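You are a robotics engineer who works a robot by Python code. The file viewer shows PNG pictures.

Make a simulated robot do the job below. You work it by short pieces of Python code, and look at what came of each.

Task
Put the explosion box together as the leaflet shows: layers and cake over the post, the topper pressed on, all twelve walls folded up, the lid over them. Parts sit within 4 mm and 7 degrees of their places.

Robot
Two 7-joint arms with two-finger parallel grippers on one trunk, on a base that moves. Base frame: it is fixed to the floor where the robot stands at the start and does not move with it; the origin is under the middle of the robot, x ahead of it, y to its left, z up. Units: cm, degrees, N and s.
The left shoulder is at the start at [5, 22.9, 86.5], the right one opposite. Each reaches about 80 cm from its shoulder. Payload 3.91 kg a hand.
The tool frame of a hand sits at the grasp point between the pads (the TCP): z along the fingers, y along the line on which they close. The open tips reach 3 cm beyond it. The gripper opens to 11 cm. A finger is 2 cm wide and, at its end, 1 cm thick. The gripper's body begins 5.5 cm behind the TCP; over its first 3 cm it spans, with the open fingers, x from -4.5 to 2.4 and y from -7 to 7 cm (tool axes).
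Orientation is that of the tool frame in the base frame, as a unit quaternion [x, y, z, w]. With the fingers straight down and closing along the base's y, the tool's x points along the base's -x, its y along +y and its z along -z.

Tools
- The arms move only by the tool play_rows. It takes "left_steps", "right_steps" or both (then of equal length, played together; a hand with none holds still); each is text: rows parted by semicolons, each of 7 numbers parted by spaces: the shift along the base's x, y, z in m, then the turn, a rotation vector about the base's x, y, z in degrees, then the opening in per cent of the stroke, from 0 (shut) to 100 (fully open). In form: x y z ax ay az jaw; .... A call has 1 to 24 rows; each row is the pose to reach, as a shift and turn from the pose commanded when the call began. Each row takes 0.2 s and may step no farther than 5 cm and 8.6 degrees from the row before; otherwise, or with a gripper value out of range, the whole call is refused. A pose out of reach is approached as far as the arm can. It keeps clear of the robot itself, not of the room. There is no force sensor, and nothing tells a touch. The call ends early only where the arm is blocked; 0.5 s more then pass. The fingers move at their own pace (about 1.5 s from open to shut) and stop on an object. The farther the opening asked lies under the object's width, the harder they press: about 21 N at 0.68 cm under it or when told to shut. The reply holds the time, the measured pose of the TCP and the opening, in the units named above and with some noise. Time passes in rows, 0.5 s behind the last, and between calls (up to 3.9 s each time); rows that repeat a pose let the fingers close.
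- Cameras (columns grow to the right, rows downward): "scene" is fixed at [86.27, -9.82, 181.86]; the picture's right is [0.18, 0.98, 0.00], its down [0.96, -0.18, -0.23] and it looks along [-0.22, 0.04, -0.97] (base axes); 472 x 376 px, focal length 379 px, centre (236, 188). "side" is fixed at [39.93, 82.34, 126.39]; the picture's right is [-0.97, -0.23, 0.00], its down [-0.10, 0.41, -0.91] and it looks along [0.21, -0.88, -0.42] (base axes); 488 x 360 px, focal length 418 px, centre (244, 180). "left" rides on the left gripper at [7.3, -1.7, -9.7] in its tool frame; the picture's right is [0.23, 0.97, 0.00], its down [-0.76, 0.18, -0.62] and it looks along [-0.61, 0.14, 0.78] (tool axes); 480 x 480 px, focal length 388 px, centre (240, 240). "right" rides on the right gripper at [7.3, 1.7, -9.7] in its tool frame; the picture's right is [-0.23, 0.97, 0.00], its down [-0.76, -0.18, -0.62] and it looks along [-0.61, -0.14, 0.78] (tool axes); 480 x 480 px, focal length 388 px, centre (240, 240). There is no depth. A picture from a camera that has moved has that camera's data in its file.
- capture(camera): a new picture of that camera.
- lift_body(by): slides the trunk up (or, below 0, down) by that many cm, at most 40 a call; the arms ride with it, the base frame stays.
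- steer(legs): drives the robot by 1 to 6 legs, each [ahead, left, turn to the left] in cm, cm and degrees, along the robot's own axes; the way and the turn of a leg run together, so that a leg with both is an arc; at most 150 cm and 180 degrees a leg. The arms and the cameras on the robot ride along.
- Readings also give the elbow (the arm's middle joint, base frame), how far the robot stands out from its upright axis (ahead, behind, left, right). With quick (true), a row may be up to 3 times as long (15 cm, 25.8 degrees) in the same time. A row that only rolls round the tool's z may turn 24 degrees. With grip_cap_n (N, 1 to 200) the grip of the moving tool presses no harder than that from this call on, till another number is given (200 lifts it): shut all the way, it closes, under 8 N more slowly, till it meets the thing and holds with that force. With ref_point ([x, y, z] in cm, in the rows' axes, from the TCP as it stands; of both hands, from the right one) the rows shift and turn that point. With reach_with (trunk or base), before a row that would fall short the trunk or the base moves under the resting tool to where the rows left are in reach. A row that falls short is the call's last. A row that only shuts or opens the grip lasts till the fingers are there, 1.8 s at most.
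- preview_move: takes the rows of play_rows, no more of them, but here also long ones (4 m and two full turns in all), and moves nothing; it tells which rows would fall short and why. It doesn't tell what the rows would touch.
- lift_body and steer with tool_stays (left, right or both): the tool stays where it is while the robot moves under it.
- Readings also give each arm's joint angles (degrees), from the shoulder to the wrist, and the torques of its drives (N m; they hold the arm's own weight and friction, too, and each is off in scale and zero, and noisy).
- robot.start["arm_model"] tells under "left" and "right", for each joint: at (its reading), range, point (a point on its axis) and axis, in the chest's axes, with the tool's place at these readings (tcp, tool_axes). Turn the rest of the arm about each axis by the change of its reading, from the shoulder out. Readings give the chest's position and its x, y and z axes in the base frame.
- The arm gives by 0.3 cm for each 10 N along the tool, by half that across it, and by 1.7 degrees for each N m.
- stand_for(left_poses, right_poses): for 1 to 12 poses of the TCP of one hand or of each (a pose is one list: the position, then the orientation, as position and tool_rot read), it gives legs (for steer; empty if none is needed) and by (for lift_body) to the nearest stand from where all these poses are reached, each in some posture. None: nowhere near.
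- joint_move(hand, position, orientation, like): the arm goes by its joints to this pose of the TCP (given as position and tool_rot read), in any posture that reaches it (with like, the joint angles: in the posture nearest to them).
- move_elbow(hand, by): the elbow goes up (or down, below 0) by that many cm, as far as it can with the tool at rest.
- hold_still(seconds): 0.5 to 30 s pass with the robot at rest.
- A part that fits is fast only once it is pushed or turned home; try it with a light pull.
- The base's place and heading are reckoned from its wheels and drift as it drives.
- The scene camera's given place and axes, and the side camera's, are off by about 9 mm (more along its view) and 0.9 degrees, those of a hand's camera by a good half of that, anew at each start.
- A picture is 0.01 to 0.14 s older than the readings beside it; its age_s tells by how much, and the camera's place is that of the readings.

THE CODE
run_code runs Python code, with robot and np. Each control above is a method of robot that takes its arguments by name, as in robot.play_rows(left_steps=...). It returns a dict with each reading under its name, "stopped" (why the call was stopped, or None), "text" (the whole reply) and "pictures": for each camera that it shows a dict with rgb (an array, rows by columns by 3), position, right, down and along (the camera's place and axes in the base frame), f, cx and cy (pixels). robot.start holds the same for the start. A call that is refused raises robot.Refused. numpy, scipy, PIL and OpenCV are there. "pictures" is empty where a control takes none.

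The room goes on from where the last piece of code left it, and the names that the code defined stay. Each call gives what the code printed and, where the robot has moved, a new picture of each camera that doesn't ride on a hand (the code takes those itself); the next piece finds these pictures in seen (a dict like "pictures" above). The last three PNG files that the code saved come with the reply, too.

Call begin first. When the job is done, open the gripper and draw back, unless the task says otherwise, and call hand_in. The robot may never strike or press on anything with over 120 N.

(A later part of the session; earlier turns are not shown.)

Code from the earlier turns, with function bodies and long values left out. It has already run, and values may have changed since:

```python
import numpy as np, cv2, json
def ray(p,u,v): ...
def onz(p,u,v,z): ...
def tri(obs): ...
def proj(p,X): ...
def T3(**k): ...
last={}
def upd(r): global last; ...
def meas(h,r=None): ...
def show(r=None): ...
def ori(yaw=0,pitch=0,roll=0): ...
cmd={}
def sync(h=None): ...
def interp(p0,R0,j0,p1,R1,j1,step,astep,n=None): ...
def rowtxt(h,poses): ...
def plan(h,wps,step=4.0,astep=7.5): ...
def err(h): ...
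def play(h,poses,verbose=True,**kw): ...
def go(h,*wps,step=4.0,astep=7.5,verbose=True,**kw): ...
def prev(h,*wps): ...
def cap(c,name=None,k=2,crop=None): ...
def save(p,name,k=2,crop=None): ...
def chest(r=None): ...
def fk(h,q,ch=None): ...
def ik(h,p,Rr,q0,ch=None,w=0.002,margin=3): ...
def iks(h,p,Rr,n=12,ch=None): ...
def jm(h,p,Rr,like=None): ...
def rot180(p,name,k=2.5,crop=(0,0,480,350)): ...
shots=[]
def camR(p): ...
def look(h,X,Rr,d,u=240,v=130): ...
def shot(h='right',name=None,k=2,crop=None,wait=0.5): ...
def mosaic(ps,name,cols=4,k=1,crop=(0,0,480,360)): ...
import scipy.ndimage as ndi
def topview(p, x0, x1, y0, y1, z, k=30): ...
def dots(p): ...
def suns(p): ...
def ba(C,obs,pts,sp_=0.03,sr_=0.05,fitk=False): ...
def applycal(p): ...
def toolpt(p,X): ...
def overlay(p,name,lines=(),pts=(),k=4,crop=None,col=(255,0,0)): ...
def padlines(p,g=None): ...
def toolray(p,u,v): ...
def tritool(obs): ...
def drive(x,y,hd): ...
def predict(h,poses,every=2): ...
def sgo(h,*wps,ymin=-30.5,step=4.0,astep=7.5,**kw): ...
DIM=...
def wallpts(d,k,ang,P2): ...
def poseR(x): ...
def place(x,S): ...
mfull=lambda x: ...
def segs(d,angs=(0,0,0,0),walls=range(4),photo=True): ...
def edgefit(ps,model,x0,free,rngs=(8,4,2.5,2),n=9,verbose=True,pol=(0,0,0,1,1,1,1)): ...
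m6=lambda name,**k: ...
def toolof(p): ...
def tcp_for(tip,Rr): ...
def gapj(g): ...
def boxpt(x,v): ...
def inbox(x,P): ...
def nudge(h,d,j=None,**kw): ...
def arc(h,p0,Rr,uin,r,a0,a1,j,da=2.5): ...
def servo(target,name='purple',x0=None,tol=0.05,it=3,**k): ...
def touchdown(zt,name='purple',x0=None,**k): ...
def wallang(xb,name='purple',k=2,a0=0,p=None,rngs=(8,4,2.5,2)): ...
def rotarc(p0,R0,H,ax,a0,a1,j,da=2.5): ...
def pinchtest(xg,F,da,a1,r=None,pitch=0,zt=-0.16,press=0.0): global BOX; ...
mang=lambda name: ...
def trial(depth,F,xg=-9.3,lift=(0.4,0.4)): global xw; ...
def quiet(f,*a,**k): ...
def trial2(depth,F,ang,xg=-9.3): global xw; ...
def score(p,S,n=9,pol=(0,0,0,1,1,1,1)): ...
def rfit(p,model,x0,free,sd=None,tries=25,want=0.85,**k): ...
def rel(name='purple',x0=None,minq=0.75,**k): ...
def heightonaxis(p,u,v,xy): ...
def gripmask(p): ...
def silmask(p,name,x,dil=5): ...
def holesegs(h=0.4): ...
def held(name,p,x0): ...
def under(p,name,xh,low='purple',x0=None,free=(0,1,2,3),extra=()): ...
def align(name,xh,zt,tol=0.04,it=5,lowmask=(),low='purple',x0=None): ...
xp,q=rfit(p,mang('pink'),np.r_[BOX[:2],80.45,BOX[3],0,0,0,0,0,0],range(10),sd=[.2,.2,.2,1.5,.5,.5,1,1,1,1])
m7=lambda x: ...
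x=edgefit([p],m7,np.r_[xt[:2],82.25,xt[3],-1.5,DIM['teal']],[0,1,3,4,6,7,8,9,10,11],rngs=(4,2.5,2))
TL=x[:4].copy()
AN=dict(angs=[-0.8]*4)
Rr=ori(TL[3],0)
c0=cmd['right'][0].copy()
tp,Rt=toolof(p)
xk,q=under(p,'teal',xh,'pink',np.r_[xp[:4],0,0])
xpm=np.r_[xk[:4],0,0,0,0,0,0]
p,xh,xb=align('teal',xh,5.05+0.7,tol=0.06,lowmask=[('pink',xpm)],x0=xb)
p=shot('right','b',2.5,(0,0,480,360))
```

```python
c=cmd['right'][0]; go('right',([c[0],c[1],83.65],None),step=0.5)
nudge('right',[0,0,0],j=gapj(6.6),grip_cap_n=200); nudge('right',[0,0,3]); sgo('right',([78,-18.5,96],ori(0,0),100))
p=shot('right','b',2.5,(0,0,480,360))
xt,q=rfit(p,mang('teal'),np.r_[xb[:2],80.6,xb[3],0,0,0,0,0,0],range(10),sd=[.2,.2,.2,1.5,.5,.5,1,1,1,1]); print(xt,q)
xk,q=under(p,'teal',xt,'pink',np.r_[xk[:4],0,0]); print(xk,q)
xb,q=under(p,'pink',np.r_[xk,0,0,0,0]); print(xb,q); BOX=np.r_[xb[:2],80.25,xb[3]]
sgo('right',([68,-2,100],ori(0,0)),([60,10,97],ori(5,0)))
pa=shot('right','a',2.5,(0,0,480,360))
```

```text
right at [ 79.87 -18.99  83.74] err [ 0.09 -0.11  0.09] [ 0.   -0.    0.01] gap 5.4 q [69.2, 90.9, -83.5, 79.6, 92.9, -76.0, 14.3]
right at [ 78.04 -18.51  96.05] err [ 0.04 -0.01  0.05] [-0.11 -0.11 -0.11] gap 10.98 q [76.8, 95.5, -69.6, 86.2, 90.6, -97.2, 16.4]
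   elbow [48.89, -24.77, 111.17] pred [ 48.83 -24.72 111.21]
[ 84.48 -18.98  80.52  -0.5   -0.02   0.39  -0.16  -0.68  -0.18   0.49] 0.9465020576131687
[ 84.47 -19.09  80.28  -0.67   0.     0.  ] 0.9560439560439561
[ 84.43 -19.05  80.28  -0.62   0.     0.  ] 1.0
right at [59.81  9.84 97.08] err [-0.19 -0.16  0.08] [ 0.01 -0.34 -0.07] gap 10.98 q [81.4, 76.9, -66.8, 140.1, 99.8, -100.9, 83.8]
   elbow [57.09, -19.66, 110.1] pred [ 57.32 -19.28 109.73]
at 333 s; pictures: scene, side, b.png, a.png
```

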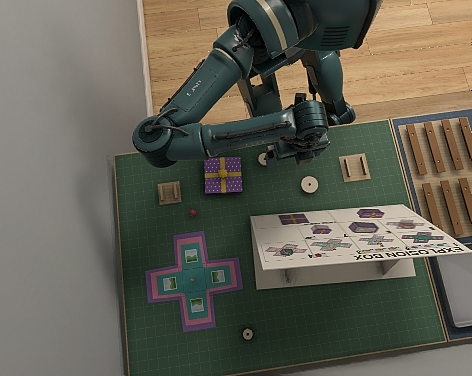

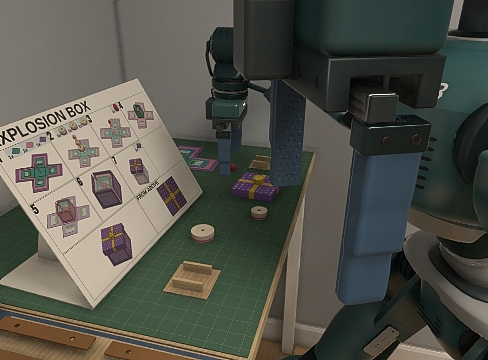

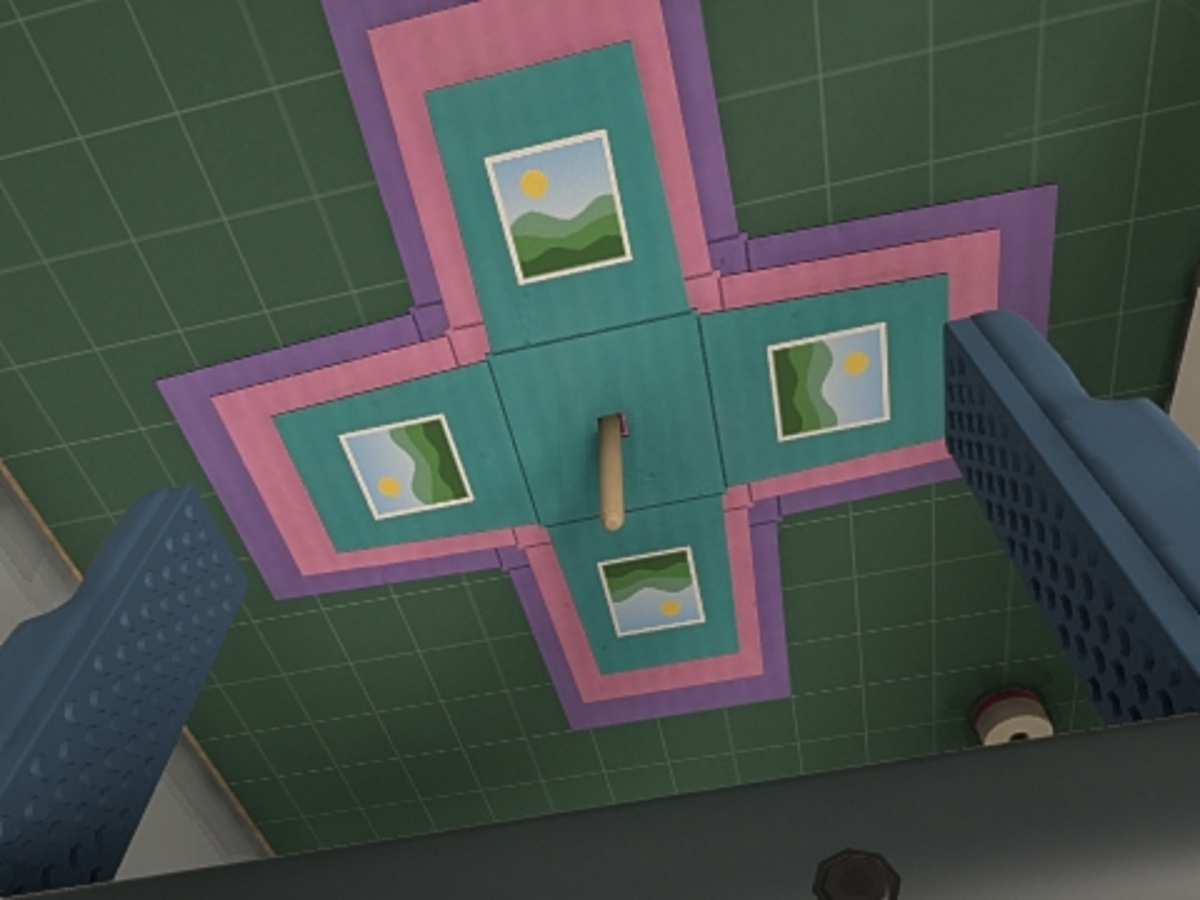

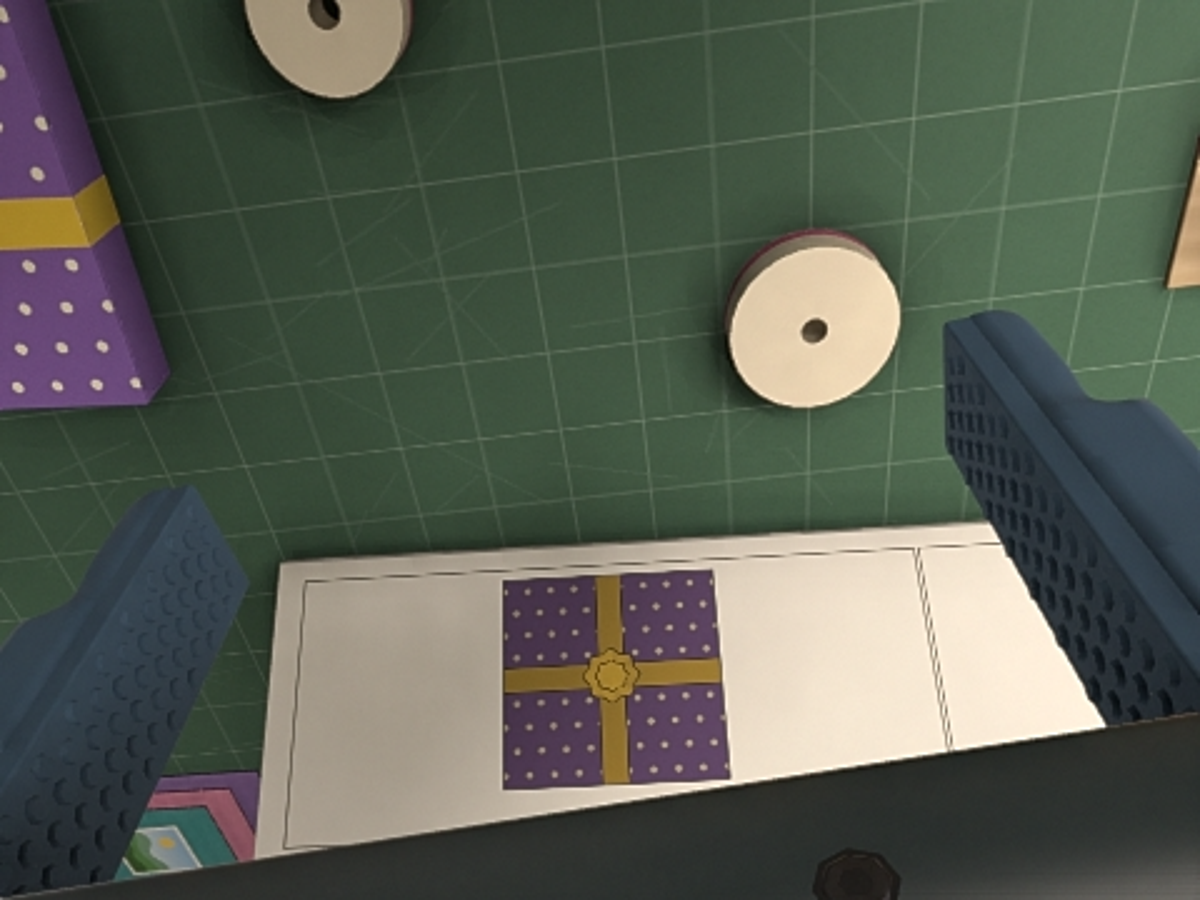

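```python
def circ(r,n=32,cw=True):
    t=np.linspace(0,2*np.pi,n+1)*(-1 if cw else 1); P_=np.c_[r*np.cos(t),r*np.sin(t),0*t]; return np.stack([P_[:-1],P_[1:]],1)
def mtier(x): return np.concatenate([circ(x[3],48),circ(x[4],12,False)])+x[:3]
def tierfit(ps,x0,free=(0,1,2),rngs=(10,6,3,2,2)):
    x=edgefit(ps,mtier,x0,free,rngs=rngs,n=2,verbose=False,pol=(1,)); return x,score(ps[-1],mtier(x),n=2,pol=(1,))
c=onz(pa,814/2.5,330/2.5,81.4); x,q=tierfit([pa],np.r_[c,2.3,0.35],(0,1,3,4)); print(x,q)
sgo('right',([x[0]-1,x[1],90],ori(5,0),gapj(7)))
pb=shot('right','a',2.5,(0,0,480,360))
x,q=tierfit([pa,pb],x,(0,1,2,3,4)); print(x,q); print(tierfit([pb],x,(0,1,2)),tierfit([pa],x,(0,1,2)))
overlay(pb,'a',list(mtier(x))+list(circ(x[3])+[x[0],x[1],80.08]),k=4,crop=(120,60,380,260));
```

```text
[64.14 15.97 81.4   2.31  0.35] (np.float64(0.975), 120)
right at [63.08 15.84 90.06] err [-0.06 -0.13  0.06] [ 0.01 -0.23  0.04] gap 6.97 q [73.0, 63.0, -74.3, 130.2, 84.2, -95.3, 86.1]
   elbow [61.51, -14.01, 106.7] pred [ 61.78 -13.98 106.74]
[64.21 15.94 81.55  2.29  0.35] (np.float64(0.9833333333333333), 120)
(array([64.22, 15.94, 81.55,  2.29,  0.35]), (np.float64(0.9916666666666667), 120)) (array([64.01, 15.92, 81.68,  2.29,  0.35]), (np.float64(0.975), 120))
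at 335 s; pictures: scene, side, a.png
```

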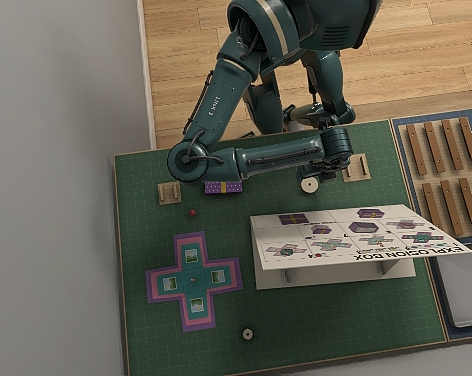

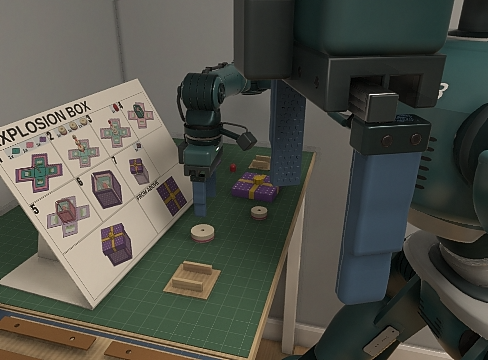

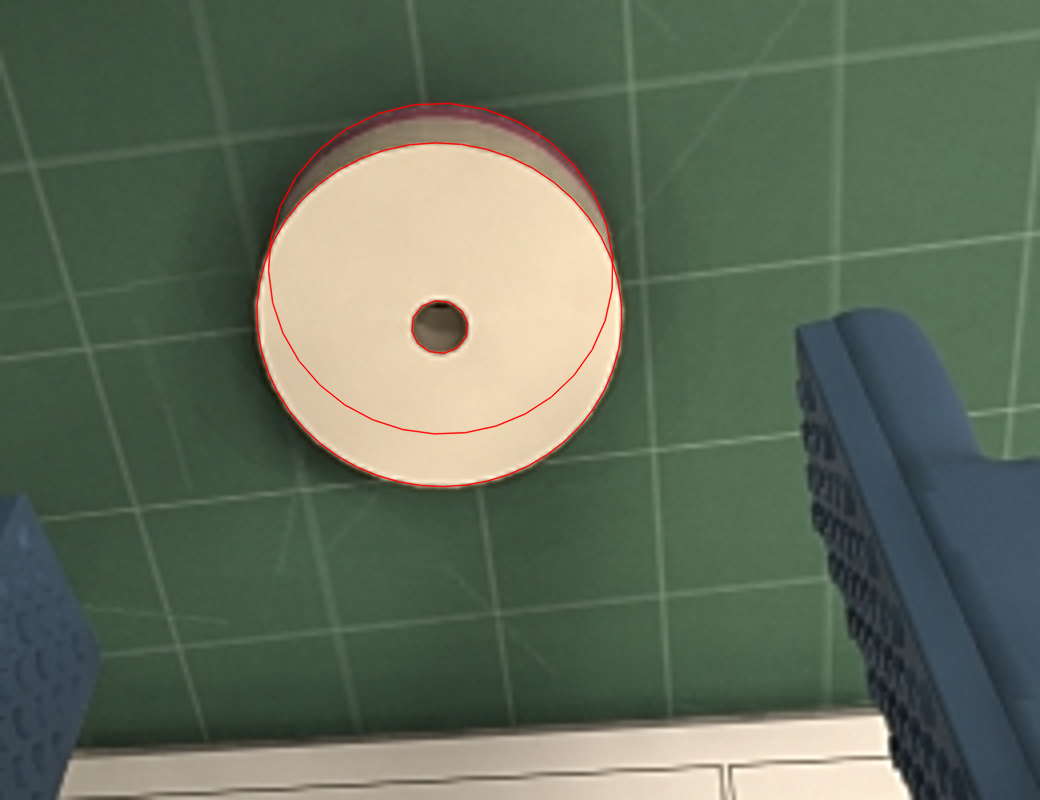

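```python
def tier_servo(x,dz,tol=0.06,it=4,Rr=None):
    for i in range(it):
        p=shot('right'); x,(q,n)=tierfit([p],x,(0,1,2)); tp,Rt=toolof(p); d=x[:3]+[0,0,dz]-tp
        print('  tier',x[:3],'d',d,'q %.2f'%q); assert q>0.6
        if np.abs(d).max()<tol or i==it-1: break
        go('right',(cmd['right'][0]+d,None),step=1.5,verbose=False)
    return p,x
T1=x.copy(); T1[3]=2.3
go('right',(tcp_for(T1[:3]+[0,0,2],ori(0,0)),ori(0,0),gapj(6.2)))
p,T1=tier_servo(T1,1.0,0.1,3); nudge('right',[0,0,-1.0]); p,T1=tier_servo(T1,-1.1,0.1,3)
nudge('right',[0,0,0],j=0,grip_cap_n=12); upd(robot.hold_still(seconds=0.5)); print(last['right_finger_gap'])
def intool(p,X): tp,Rt=toolof(p); return Rt.inv().apply(np.array(X)-tp)
def fromtool(p,v): tp,Rt=toolof(p); return tp+Rt.apply(v)
p=shot('right'); x,q=tierfit([p],T1); V=intool(p,x[:3]); print(x,q,V)
go('right',(cmd['right'][0]+[0,0,3],None),(cmd['right'][0]+[0,0,12],None),step=2)
sgo('right',([68,-3,96],None),([73,-15,95],None),([BOX[0],BOX[1],91],ori(0,0)),step=3)
p=shot('right','a',2.5,(0,0,480,360))
```

```text
right at [64.4  15.81 86.82] err [ 0.19 -0.13  0.27] [ 0.   -0.23  0.11] gap 6.18 q [69.1, 62.9, -76.4, 127.4, 79.1, -91.6, 88.3]
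  tier [64.21 15.85 81.53] d [-0.29  0.03 -1.48] q 0.98
  tier [64.86 15.55 79.85] d [ 0.85 -0.3  -1.51] q 0.14
Traceback (most recent call last):
  File "code59", line 11, in <module>
    p,T1=tier_servo(T1,1.0,0.1,3); nudge('right',[0,0,-1.0]); p,T1=tier_servo(T1,-1.1,0.1,3)
         ~~~~~~~~~~^^^^^^^^^^^^^^
  File "code59", line 5, in tier_servo
    print('  tier',x[:3],'d',d,'q %.2f'%q); assert q>0.6
                                                   ^^^^^
AssertionError
at 337 s; pictures: scene, side
```

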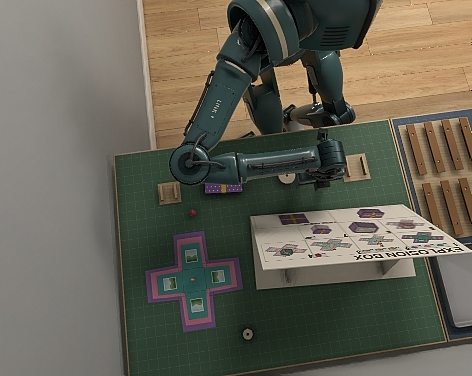

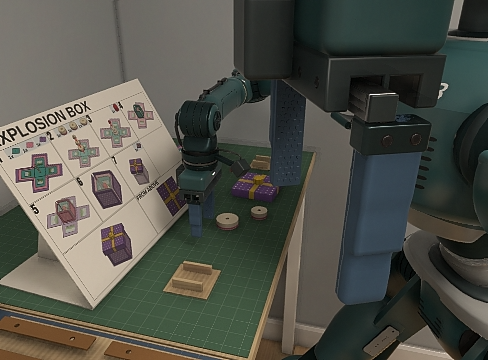

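```python
show(); print(cmd['right'][0],toolof(shots[-1])[0],toolof(shots[-2])[0])
mosaic(shots[-2:],'a',2,1.5); save(cap('side'),'b',5,(150,120,310,260))
```

```text
time_s 337.2
left_position [40.03, 61.77, 116.06]
left_tool_rot [-0.219, 0.976, -0.001, 0.001]
left_finger_gap 11.0
left_joint angles [135.4, 62.4, -95.2, 111.7, -55.7, 113.7, -124.3]
left_elbow [15.89, 74.19, 121.85]
right_position [63.84, 15.9, 85.32]
right_tool_rot [-0.001, 1.0, 0.0, 0.002]
right_finger_gap 6.18
right_joint angles [67.1, 62.7, -77.5, 127.5, 76.7, -89.9, 88.7]
right_elbow [61.08, -14.06, 104.96]
trunk travel left (down, up) [-32.6, 17.7]
robot x, y, heading [22.01, 22.36, 25.4]
stands out [39.7, 29.5, 55.9, 55.8]
chest position [22.2, 22.19, 110.75]
[63.93 15.97 85.07] [64.01 15.84 82.36] [64.5  15.82 84.02]
at 337 s; pictures: a.png, b.png
```

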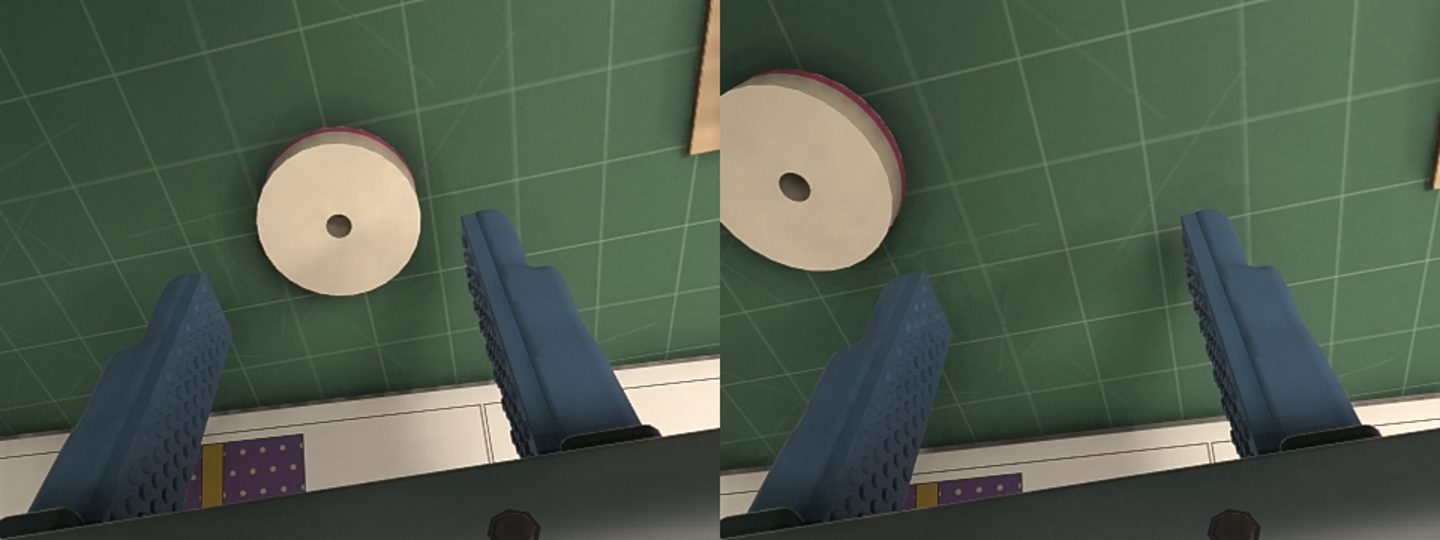

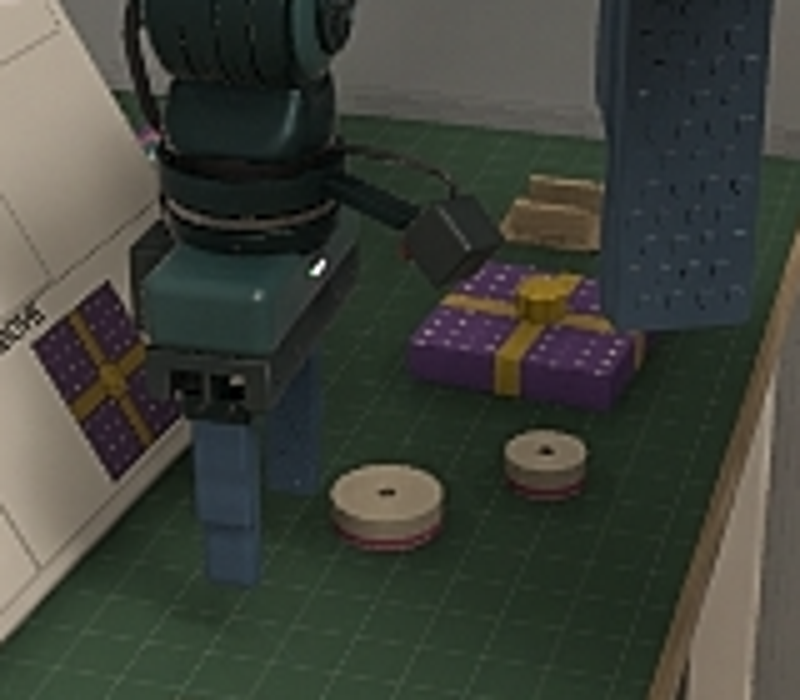

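```python
c=onz(shots[-1],(795-720)/1.5,186/1.5,81.5); print(c)
nudge('right',[0,0,3])
drive(14,22,25)
sgo('right',([c[0]-0.5,c[1],89],ori(0,0),gapj(7)))
p=shot('right','a',2.5,(0,0,480,360))
x,q=tierfit([p],np.r_[c,2.3,0.35],(0,1,2),rngs=(14,10,6,3,2)); print(x,q)
```

```text
[60.56 10.19 81.5 ]
base [13.52, 21.9, 25.4] dt 1.3 R [55.7, 15.51, 88.09] elbow [53.7, -14.59, 106.1] L [31.92, 61.39, 116.14] [39.7, 29.5, 55.9, 55.9]
right at [60.02 10.14 89.  ] err [-0.04 -0.05  0.  ] [ 0.   -0.11  0.23] gap 6.99 q [69.5, 72.6, -72.3, 123.5, 83.8, -91.5, 74.9]
   elbow [50.41, -18.41, 107.48] pred [ 50.57 -18.34 107.45]
[60.6  10.31 81.49  2.3   0.35] (np.float64(0.9833333333333333), 120)
at 341 s; pictures: scene, side, a.png
```

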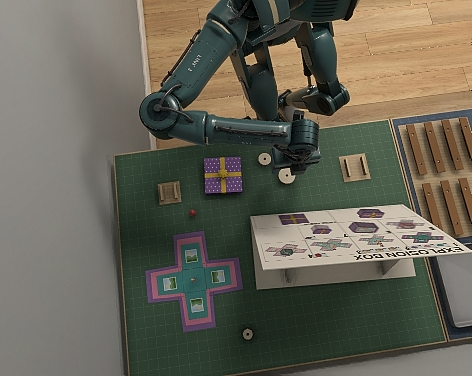

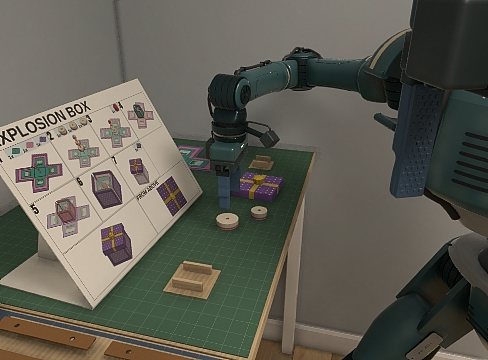

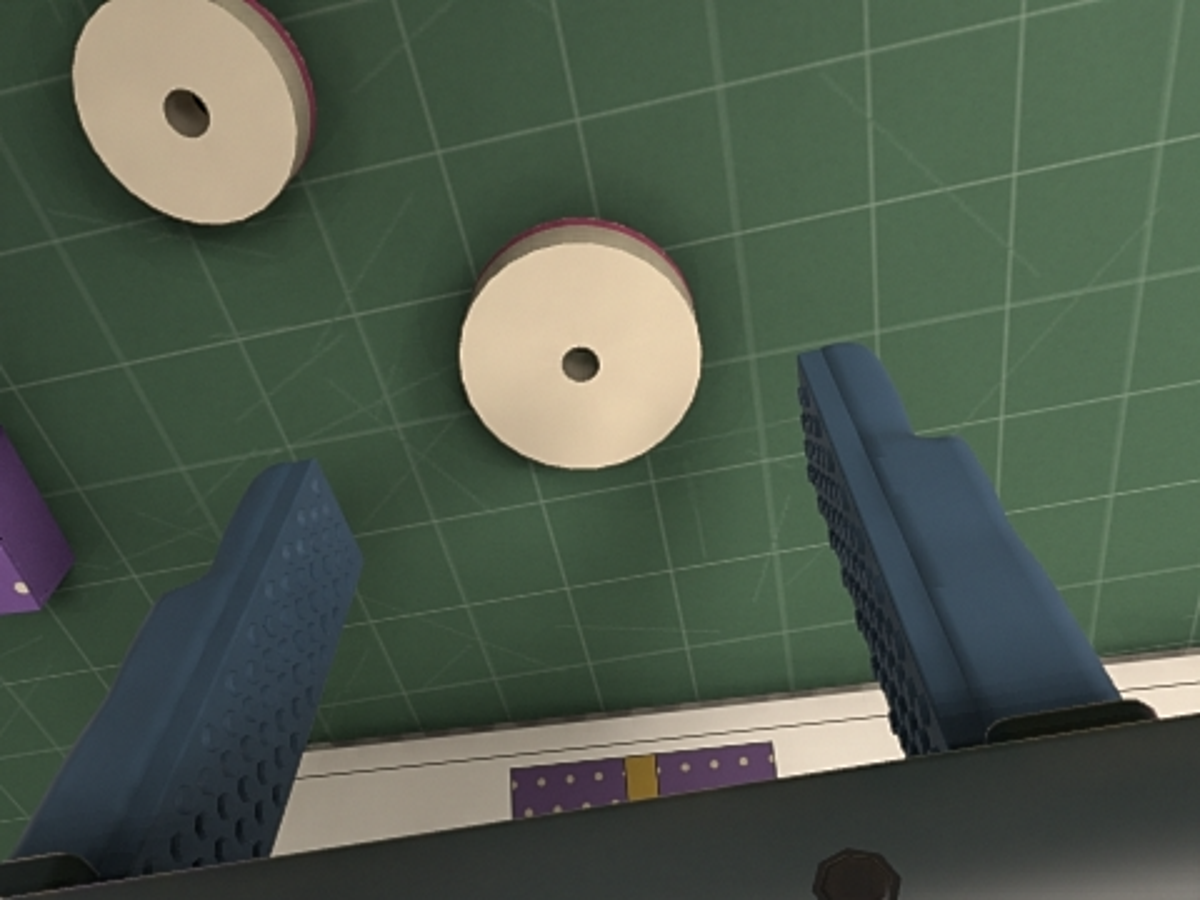

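```python
def intool(p,X): tp,Rt=toolof(p); return Rt.inv().apply(np.array(X)-tp)
def fromtool(p,v): tp,Rt=toolof(p); return tp+Rt.apply(v)
T1=x.copy()
go('right',(tcp_for(T1[:3]+[0,0,2],ori(0,0)),ori(0,0),gapj(6.2)),step=1.5)
p,T1=tier_servo(T1,1.0,0.15,3); p,T1=tier_servo(T1,-1.1,0.12,3)
nudge('right',[0,0,0],j=0,grip_cap_n=12); upd(robot.hold_still(seconds=0.5)); print(last['right_finger_gap'])
p=shot('right'); x,q=tierfit([p],T1); V=intool(p,x[:3]); print(x,q,V)
go('right',(cmd['right'][0]+[0,0,3],None),(cmd['right'][0]+[0,0,12],None),step=2)
p=shot('right','a',2.5,(0,0,480,360)); x,q=tierfit([p],np.r_[fromtool(p,V),T1[3:]]); V=intool(p,x[:3]); print(x,q,V)
```

```text
right at [60.63 10.28 86.44] err [ 0.03 -0.03 -0.05] [-0.11 -0.23  0.23] gap 6.21 q [66.7, 71.4, -73.9, 121.5, 80.4, -88.6, 74.2]
  tier [60.64 10.18 81.43] d [-0.09 -0.16 -1.1 ] q 0.98
  tier [60.76 10.08 81.51] d [ 0.05 -0.03 -0.  ] q 0.98
  tier [60.77 10.08 81.51] d [ 0.04 -0.03 -2.11] q 0.98
  tier [60.59 10.12 81.44] d [-0.01 -0.04  0.01] q 1.00
4.49
[60.59 10.18 81.43  2.3   0.35] (np.float64(1.0), 85) [ 0.01  0.02 -1.1 ]
right at [60.49 10.16 95.36] err [-0.05  0.04  0.08] [ 0.   -0.23  0.34] gap 4.49 q [76.1, 71.4, -66.9, 122.3, 91.3, -100.6, 75.1]
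[60.59  9.96 93.6   2.3   0.35] (np.float64(0.6741573033707865), 89) [ 0.01  0.02 -1.1 ]
at 350 s; pictures: scene, side, a.png
```

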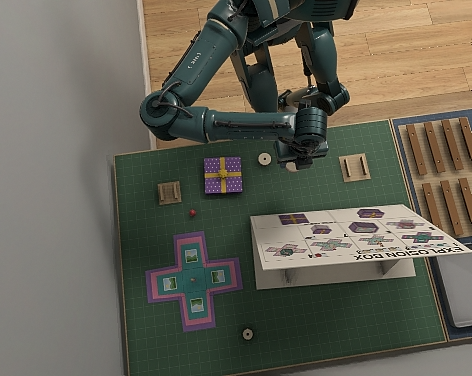

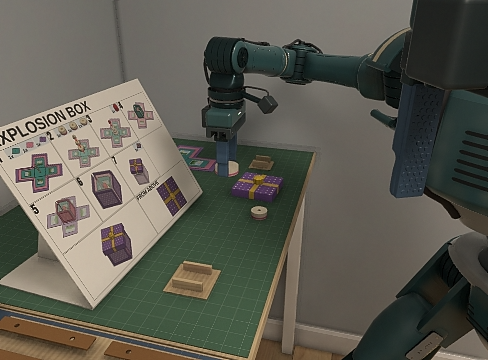

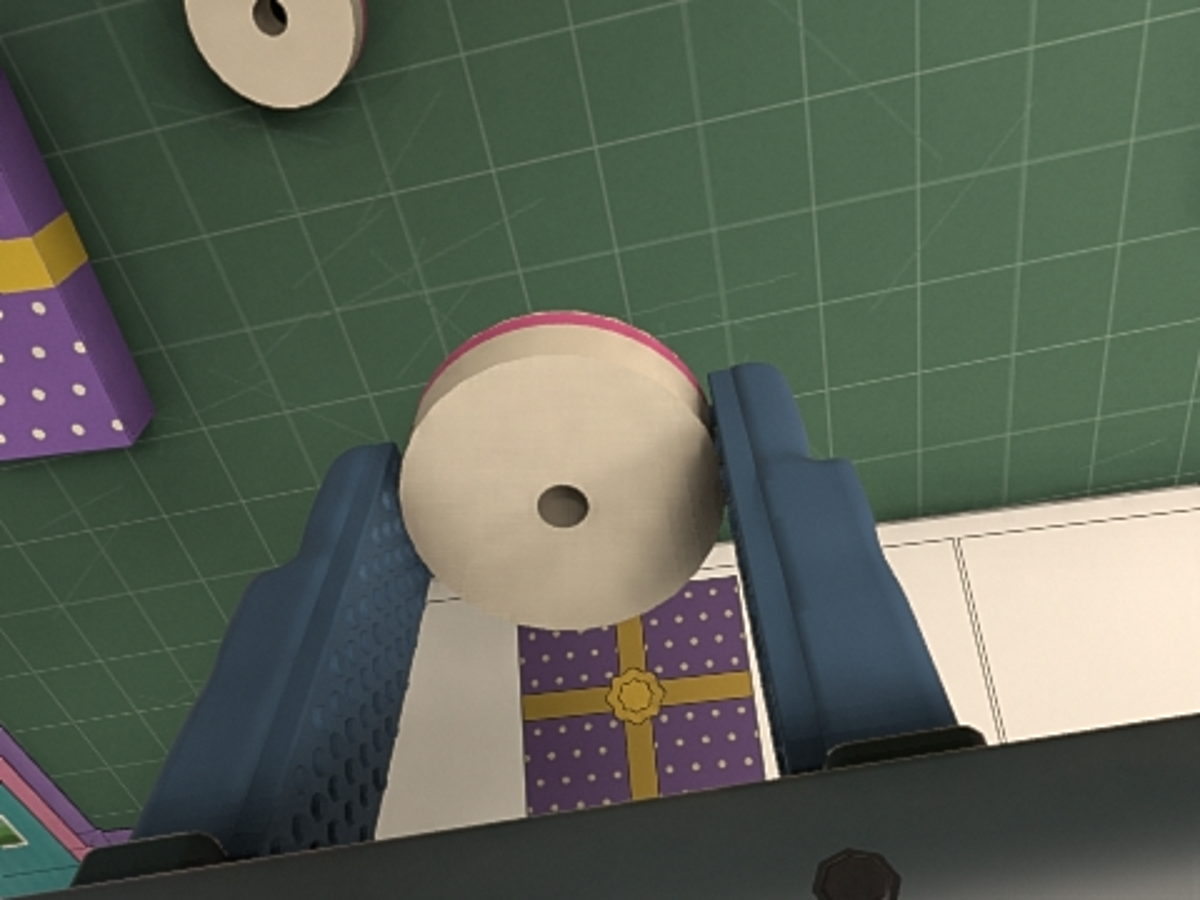

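```python
def moutline(name,angs=(0,0,0,0)): return lambda x: place(x,segs(DIM[name],angs=angs).reshape(4,7,2,3)[:,:3].reshape(-1,2,3))
def discmask(p,c,r,h,dil=4):
    m=np.zeros((480,480),np.uint8); P_=np.concatenate([circ(r)[:,0]+c,circ(r)[:,0]+c-[0,0,h]])
    cv2.fillConvexPoly(m,cv2.convexHull(np.round(proj(p,P_)).astype(np.int32)),1); return 1-cv2.dilate(m,np.ones((2*dil+1,)*2,np.uint8))
def mstack(x):  # x: base x,y,z,yaw ; pink dx,dy,dyaw ; teal dx,dy,dyaw
    xp_=np.r_[x[0]+x[4],x[1]+x[5],x[2]+0.15,x[3]+x[6]]; xt_=np.r_[x[0]+x[7],x[1]+x[8],x[2]+0.30,x[3]+x[9]]
    return np.concatenate([moutline('purple')(x[:4]),moutline('pink')(xp_),m6('teal')(xt_)])
POLS=(0,)*24+(0,0,0,1,1,1,1)*4
def stackfit(p,x0,mask=None,free=range(10)):
    pp=dict(p); pp['xmask']=mask
    x,q=rfit(pp,mstack,x0,[0,1,2,3],sd=[.3,.3,.1,.5]+[0]*6,pol=POLS,want=0.6)
    x=edgefit([pp],mstack,x,free,rngs=(3,2.5,2),verbose=False,pol=POLS); return x,score(pp,mstack(x),pol=POLS)[0]
ST=np.r_[BOX,0,0,0,0,0,0]
sgo('right',([66,-3,96],None),([72,-17,95],None),step=3)
drive(22.5,22,25)
sgo('right',([BOX[0],BOX[1],90.5],ori(0,0)),step=3)
p=shot('right'); c=fromtool(p,V)
ST,q=stackfit(p,ST,discmask(p,c,2.3,1.4)); print(ST,q,c)
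def postlines(x): return [boxpt(x[:4],[[0,sg*.3,0.3],[0,sg*.3,4.9]]) for sg in(-1,1)]
overlay(p,'a',list(mstack(ST))+postlines(ST),k=2.5,crop=(0,0,480,360));
```

```text
right at [ 71.8  -16.89  95.04] err [-0.2   0.11  0.04] [ 0.   -0.34  0.34] gap 4.49 q [68.9, 91.7, -63.8, 84.2, 90.0, -94.9, 17.7]
   elbow [42.59, -24.36, 111.21] pred [ 42.94 -24.18 111.2 ]
base [22.96, 21.81, 25.5] dt 1.5 R [80.9, -16.78, 94.97] elbow [51.82, -24.25, 111.13] L [40.95, 61.51, 116.2] [40.4, 29.5, 55.9, 65.8]
right at [ 84.32 -19.12  90.52] err [-0.11 -0.07  0.02] [0.   0.   0.46] gap 4.49 q [65.8, 85.4, -65.6, 70.9, 88.1, -89.7, 10.1]
   elbow [54.56, -22.45, 109.57] pred [ 54.56 -22.52 109.77]
[ 84.46 -19.    80.19  -0.57  -0.03   0.     0.09   0.03   0.09   0.15] 0.9361702127659575 [ 84.47 -19.12  88.72]
at 355 s; pictures: scene, side, a.png
```

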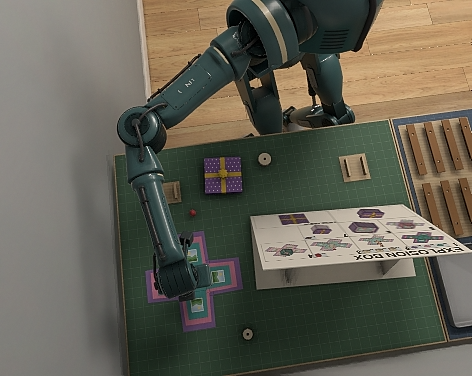

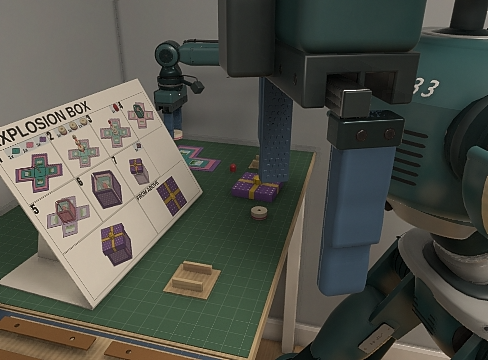

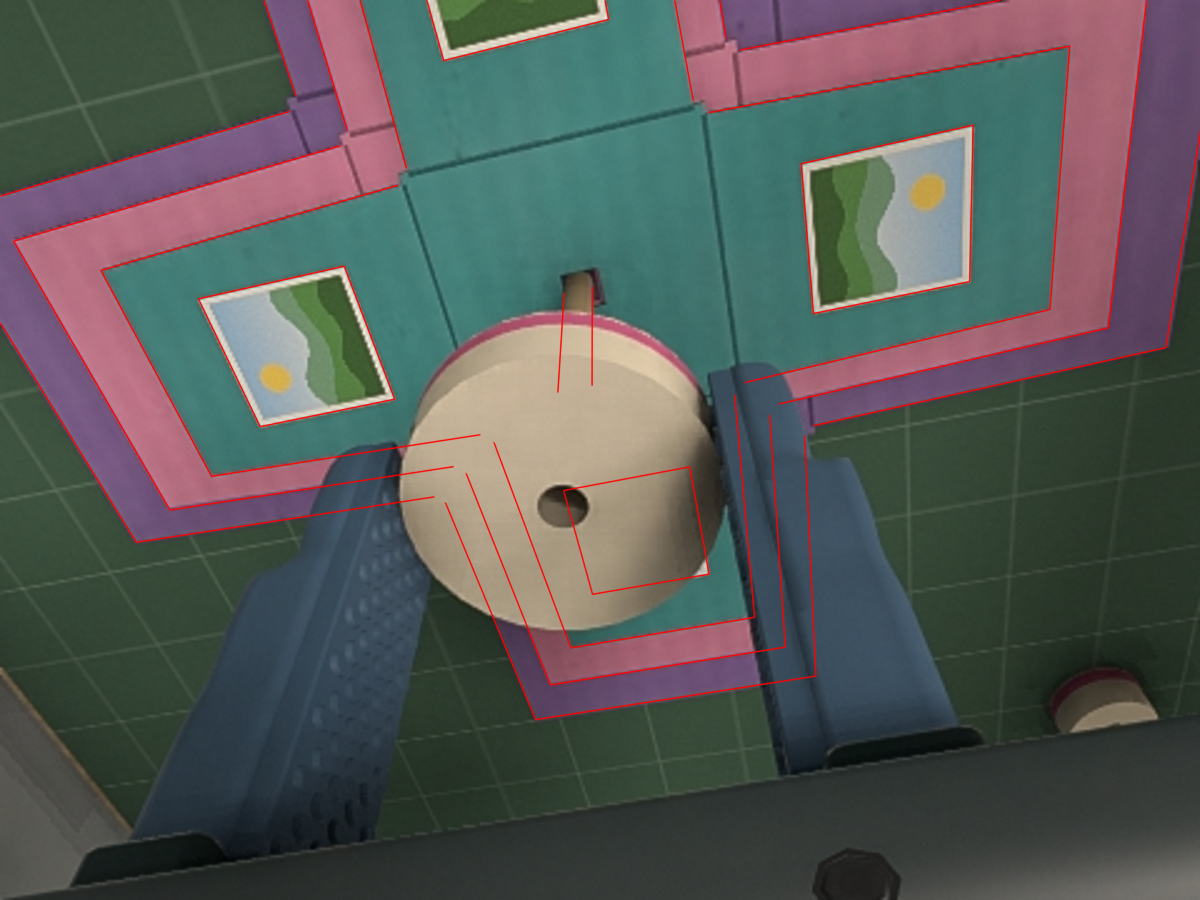

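```python
def over_post(V,r,h,zt,tol=0.04,it=6,cake=None,gain=0.9):
    global ST
    for i in range(it):
        p=shot('right'); c=fromtool(p,V); m=discmask(p,c,r,h)
        for (rr,zz) in (cake or []): m=m*discmask(p,boxpt(ST[:4],[0,0,zz]),rr,zz-0.3)
        ST,q=stackfit(p,ST,m); d=boxpt(ST[:4],[0,0,zt])-c; print('  d',d,'q %.2f'%q,'box',ST[:4]); assert q>0.7
        if (np.abs(d[:2]).max()<tol and abs(d[2])<0.12) or i==it-1: break
        go('right',(cmd['right'][0]+d*[gain,gain,1],None),step=1,verbose=False)
    return p,d
def lower_checked(V,r,h,steps,cake=None,refit=None):
    global ST
    for dz in steps:
        z0=toolof(shots[-1])[0][2]; go('right',(cmd['right'][0]+[0,0,-dz],None),step=0.25,verbose=False)
        p=shot('right'); c=fromtool(p,V); m=discmask(p,c,r,h)
        for (rr,zz) in (cake or []): m=m*discmask(p,boxpt(ST[:4],[0,0,zz]),rr,zz-0.3)
        ST,q=stackfit(p,ST,m); t=inbox(ST[:4],c); s_=''
        if refit is not None: x,_=tierfit([p],np.r_[c,refit]); s_='slip %s'%(intool(p,x[:3])-V)
        print('  top in box',t,'cmd z %.2f'%cmd['right'][0][2],'q %.2f'%q,s_,last['right_joint torques'][:4],ST[:2])
    return p,t
p,d=over_post(V,2.3,1.4,5.05+1.4+0.3)
p,t=lower_checked(V,2.3,1.4,[0.4,0.3,0.3],refit=T1[3:]); save(p,'a',2.5,(0,0,480,360))
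```

```text
d [-0.01  0.12 -1.79] q 0.94 box [ 84.46 -19.    80.18  -0.57]
  d [-0.02  0.01 -0.01] q 0.93 box [ 84.56 -18.9   80.21  -0.6 ]
  top in box [ 0.03 -0.01  6.38] cmd z 88.31 q 0.92 slip [-0.  0.  0.] [6.88, 5.94, 5.61, -0.26] [ 84.53 -18.95]
  top in box [ 0.05 -0.03  6.04] cmd z 88.01 q 0.95 slip [-0.01  0.    0.01] [7.2, 6.44, 5.72, -0.15] [ 84.44 -18.86]
  top in box [ 0.05 -0.01  5.84] cmd z 87.71 q 0.94 slip [-0.01  0.    0.01] [7.14, 6.27, 5.84, -0.21] [ 84.47 -18.98]
at 361 s; pictures: scene, side, a.png
```

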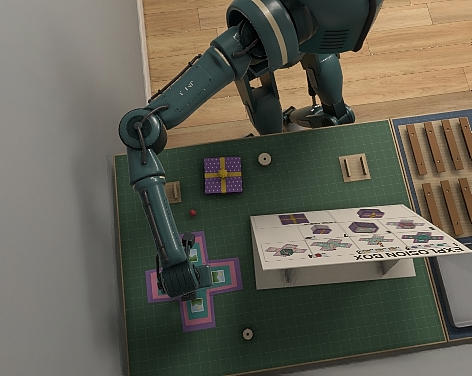

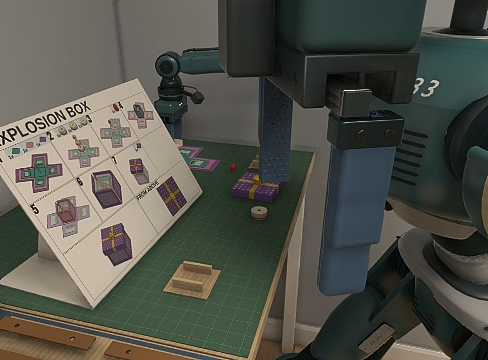

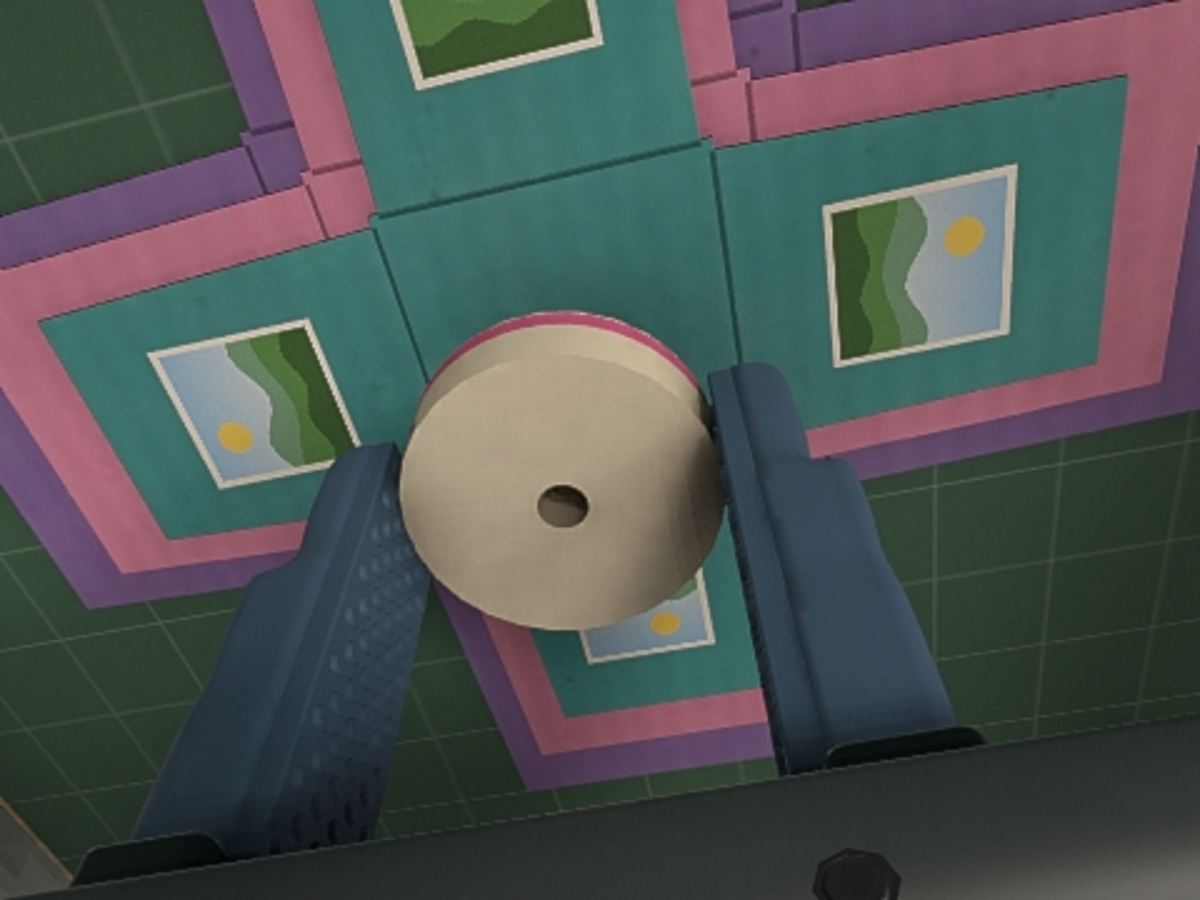

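```python
p,t=lower_checked(V,2.3,1.4,[1.0,1.5,1.2],refit=T1[3:]); save(p,'a',2,(0,0,480,360))
p,t=lower_checked(V,2.3,1.4,[t[2]-1.78],refit=T1[3:])
nudge('right',[0,0,0],j=gapj(6),grip_cap_n=200); nudge('right',[0,0,6]); sgo('right',([79,-18,95],ori(0,0),gapj(9)))
p=shot('right','b',2.5,(0,0,480,360)); ST,q=stackfit(p,ST,discmask(p,boxpt(ST[:4],[0,0,1.7]),2.3,1.4)); print(ST,q)
x,q=tierfit([p],np.r_[boxpt(ST[:4],[0,0,1.7]),T1[3:]]); print(inbox(ST[:4],x[:3]),q)
```

```text
top in box [0.04 0.03 4.79] cmd z 86.71 q 0.93 slip [-0.01  0.    0.02] [7.01, 6.64, 5.51, -0.34] [ 84.6  -19.13]
  top in box [0.05 0.04 3.31] cmd z 85.21 q 0.87 slip [-0.01  0.    0.01] [7.09, 7.25, 5.8, -0.16] [ 84.65 -19.01]
  top in box [ 0.07 -0.02  2.06] cmd z 84.01 q 0.88 slip [-0.01 -0.01  0.03] [7.32, 7.02, 5.55, -0.49] [ 84.63 -18.99]
  top in box [ 0.09 -0.    1.78] cmd z 83.73 q 0.86 slip [-0.02 -0.01  0.03] [7.09, 7.21, 5.52, -0.43] [ 84.53 -19.11]
right at [ 79.11 -18.03  94.88] err [ 0.11 -0.03 -0.12] [ 0.11 -0.11  0.23] gap 9.01 q [64.3, 96.2, -61.9, 87.6, 92.5, -92.6, 17.1]
   elbow [49.68, -25.34, 112.58] pred [ 49.84 -25.12 112.29]
[ 84.56 -18.91  80.17  -0.48  -0.02  -0.02  -0.07   0.02   0.07   0.1 ] 0.96
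[ 0.05 -0.02  1.66] (np.float64(0.9), 120)
at 370 s; pictures: scene, side, a.png, b.png
```

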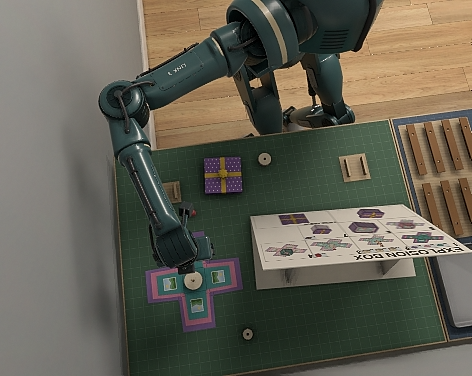

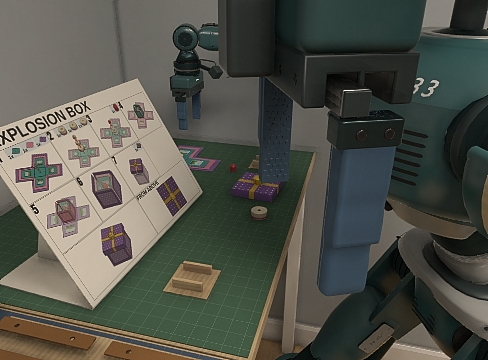

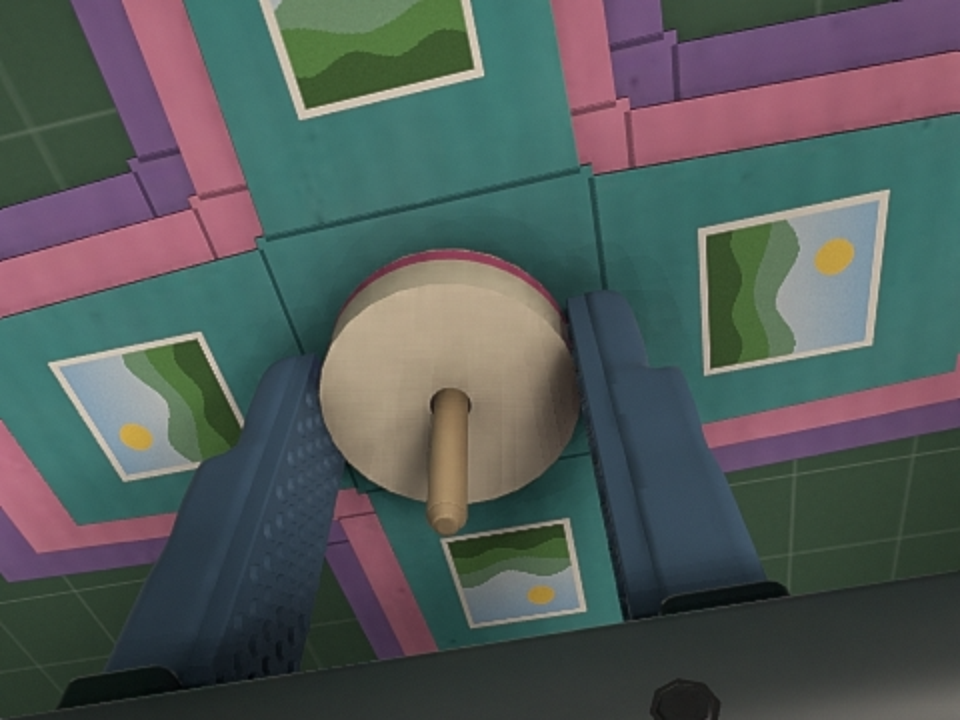

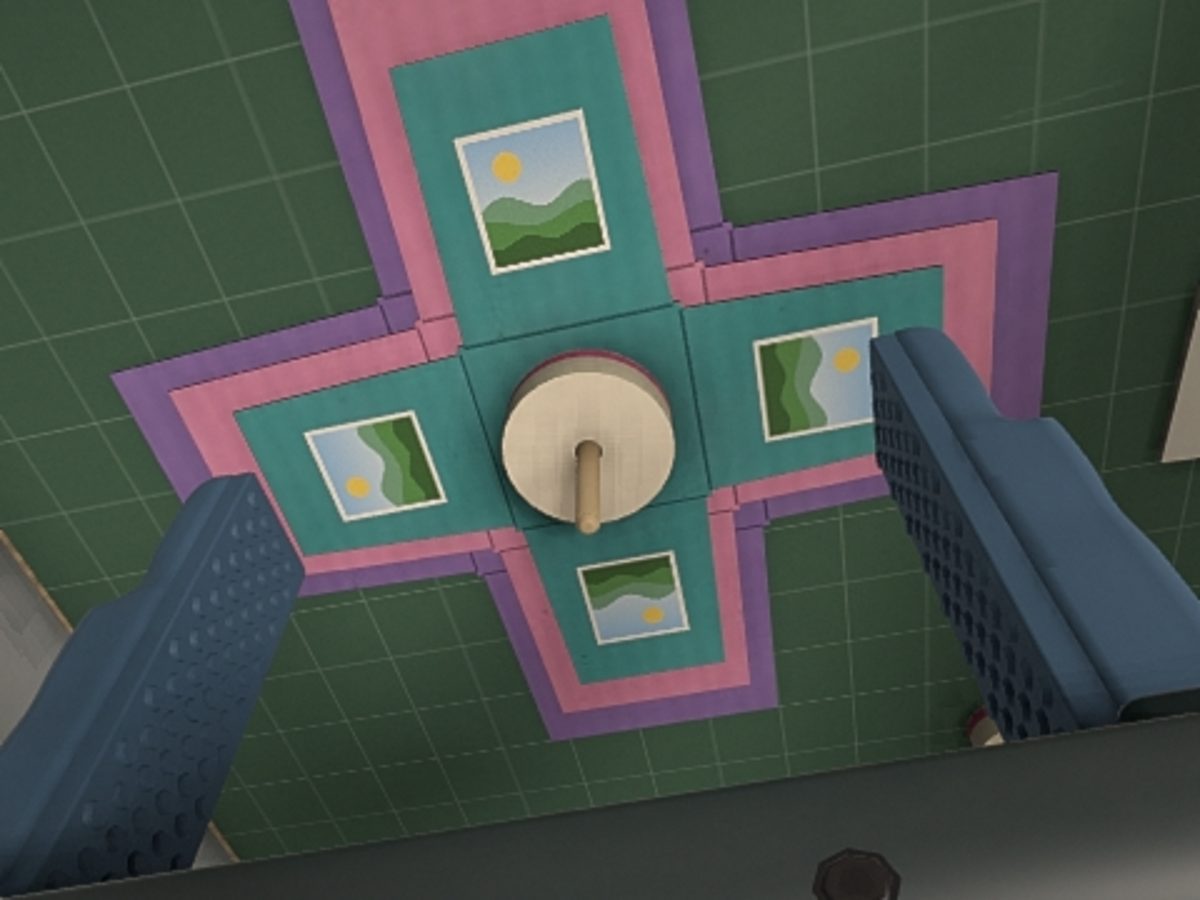

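```python
drive(7,22,25)
sgo('right',([54,3,94],ori(10,0),gapj(7)))
pa=shot('right')
sgo('right',([54.2,5.3,88],ori(0,0),gapj(7)))
pb=shot('right','a',2.5,(0,0,480,360))
def findhole(p,c0,z):
    im=p['rgb'].astype(int); m=((im[...,0]>130)&(im[...,0]>im[...,2]+12)&(im[...,1]>im[...,0]*0.8)&(gripmask(p)>0)).astype(np.uint8)
    lab,n=ndi.label(m); best=None
    for i in range(1,n+1):
        a=ndi.binary_fill_holes(lab==i); h=a&(lab!=i)
        if a.sum()<300 or h.sum()<10: continue
        l2,n2=ndi.label(h); j=np.argmax(np.bincount(l2.ravel())[1:])+1; cy,cx=ndi.center_of_mass(l2==j); X=onz(p,cx+.5,cy+.5,z)
        if best is None or np.linalg.norm(X[:2]-c0[:2])<np.linalg.norm(best[:2]-c0[:2]): best=X
    return best
c=findhole(pb,np.array([54.5,5.3]),81.45); print(c)
x,q=tierfit([pb],np.r_[c,1.75,0.35],(0,1,3,4)); print(x,q)
x,q=tierfit([pa,pb],x,(0,1,2,3,4)); print(x,q)
overlay(pb,'a',list(mtier(x))+list(circ(x[3])+[x[0],x[1],80.08]),k=4,crop=(120,60,380,260));
```

```text
base [6.51, 22.31, 25.3] dt 1.7 R [62.87, -17.68, 94.77] elbow [33.71, -25.01, 112.21] L [24.93, 61.71, 116.09] [38.1, 29.5, 55.9, 66.1]
right at [54.06  2.87 94.03] err [ 0.06 -0.13  0.03] [-0.11 -0.01  0.21] gap 7.02 q [62.9, 85.3, -57.3, 122.3, 91.2, -95.9, 51.6]
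   elbow [38.26, -22.4, 109.99] pred [ 38.27 -22.45 110.  ]
right at [54.31  5.14 87.81] err [ 0.11 -0.16 -0.19] [-0.11  0.23  0.  ] gap 7.02 q [56.6, 80.6, -61.8, 121.2, 83.2, -88.7, 64.8]
   elbow [39.87, -21.15, 108.1] pred [ 39.89 -21.13 107.83]
[54.96  5.12 81.45]
[54.97  5.11 81.45  1.76  0.36] (np.float64(0.9833333333333333), 120)
[54.96  5.13 81.49  1.75  0.35] (np.float64(0.9833333333333333), 120)
at 376 s; pictures: scene, side, a.png
```

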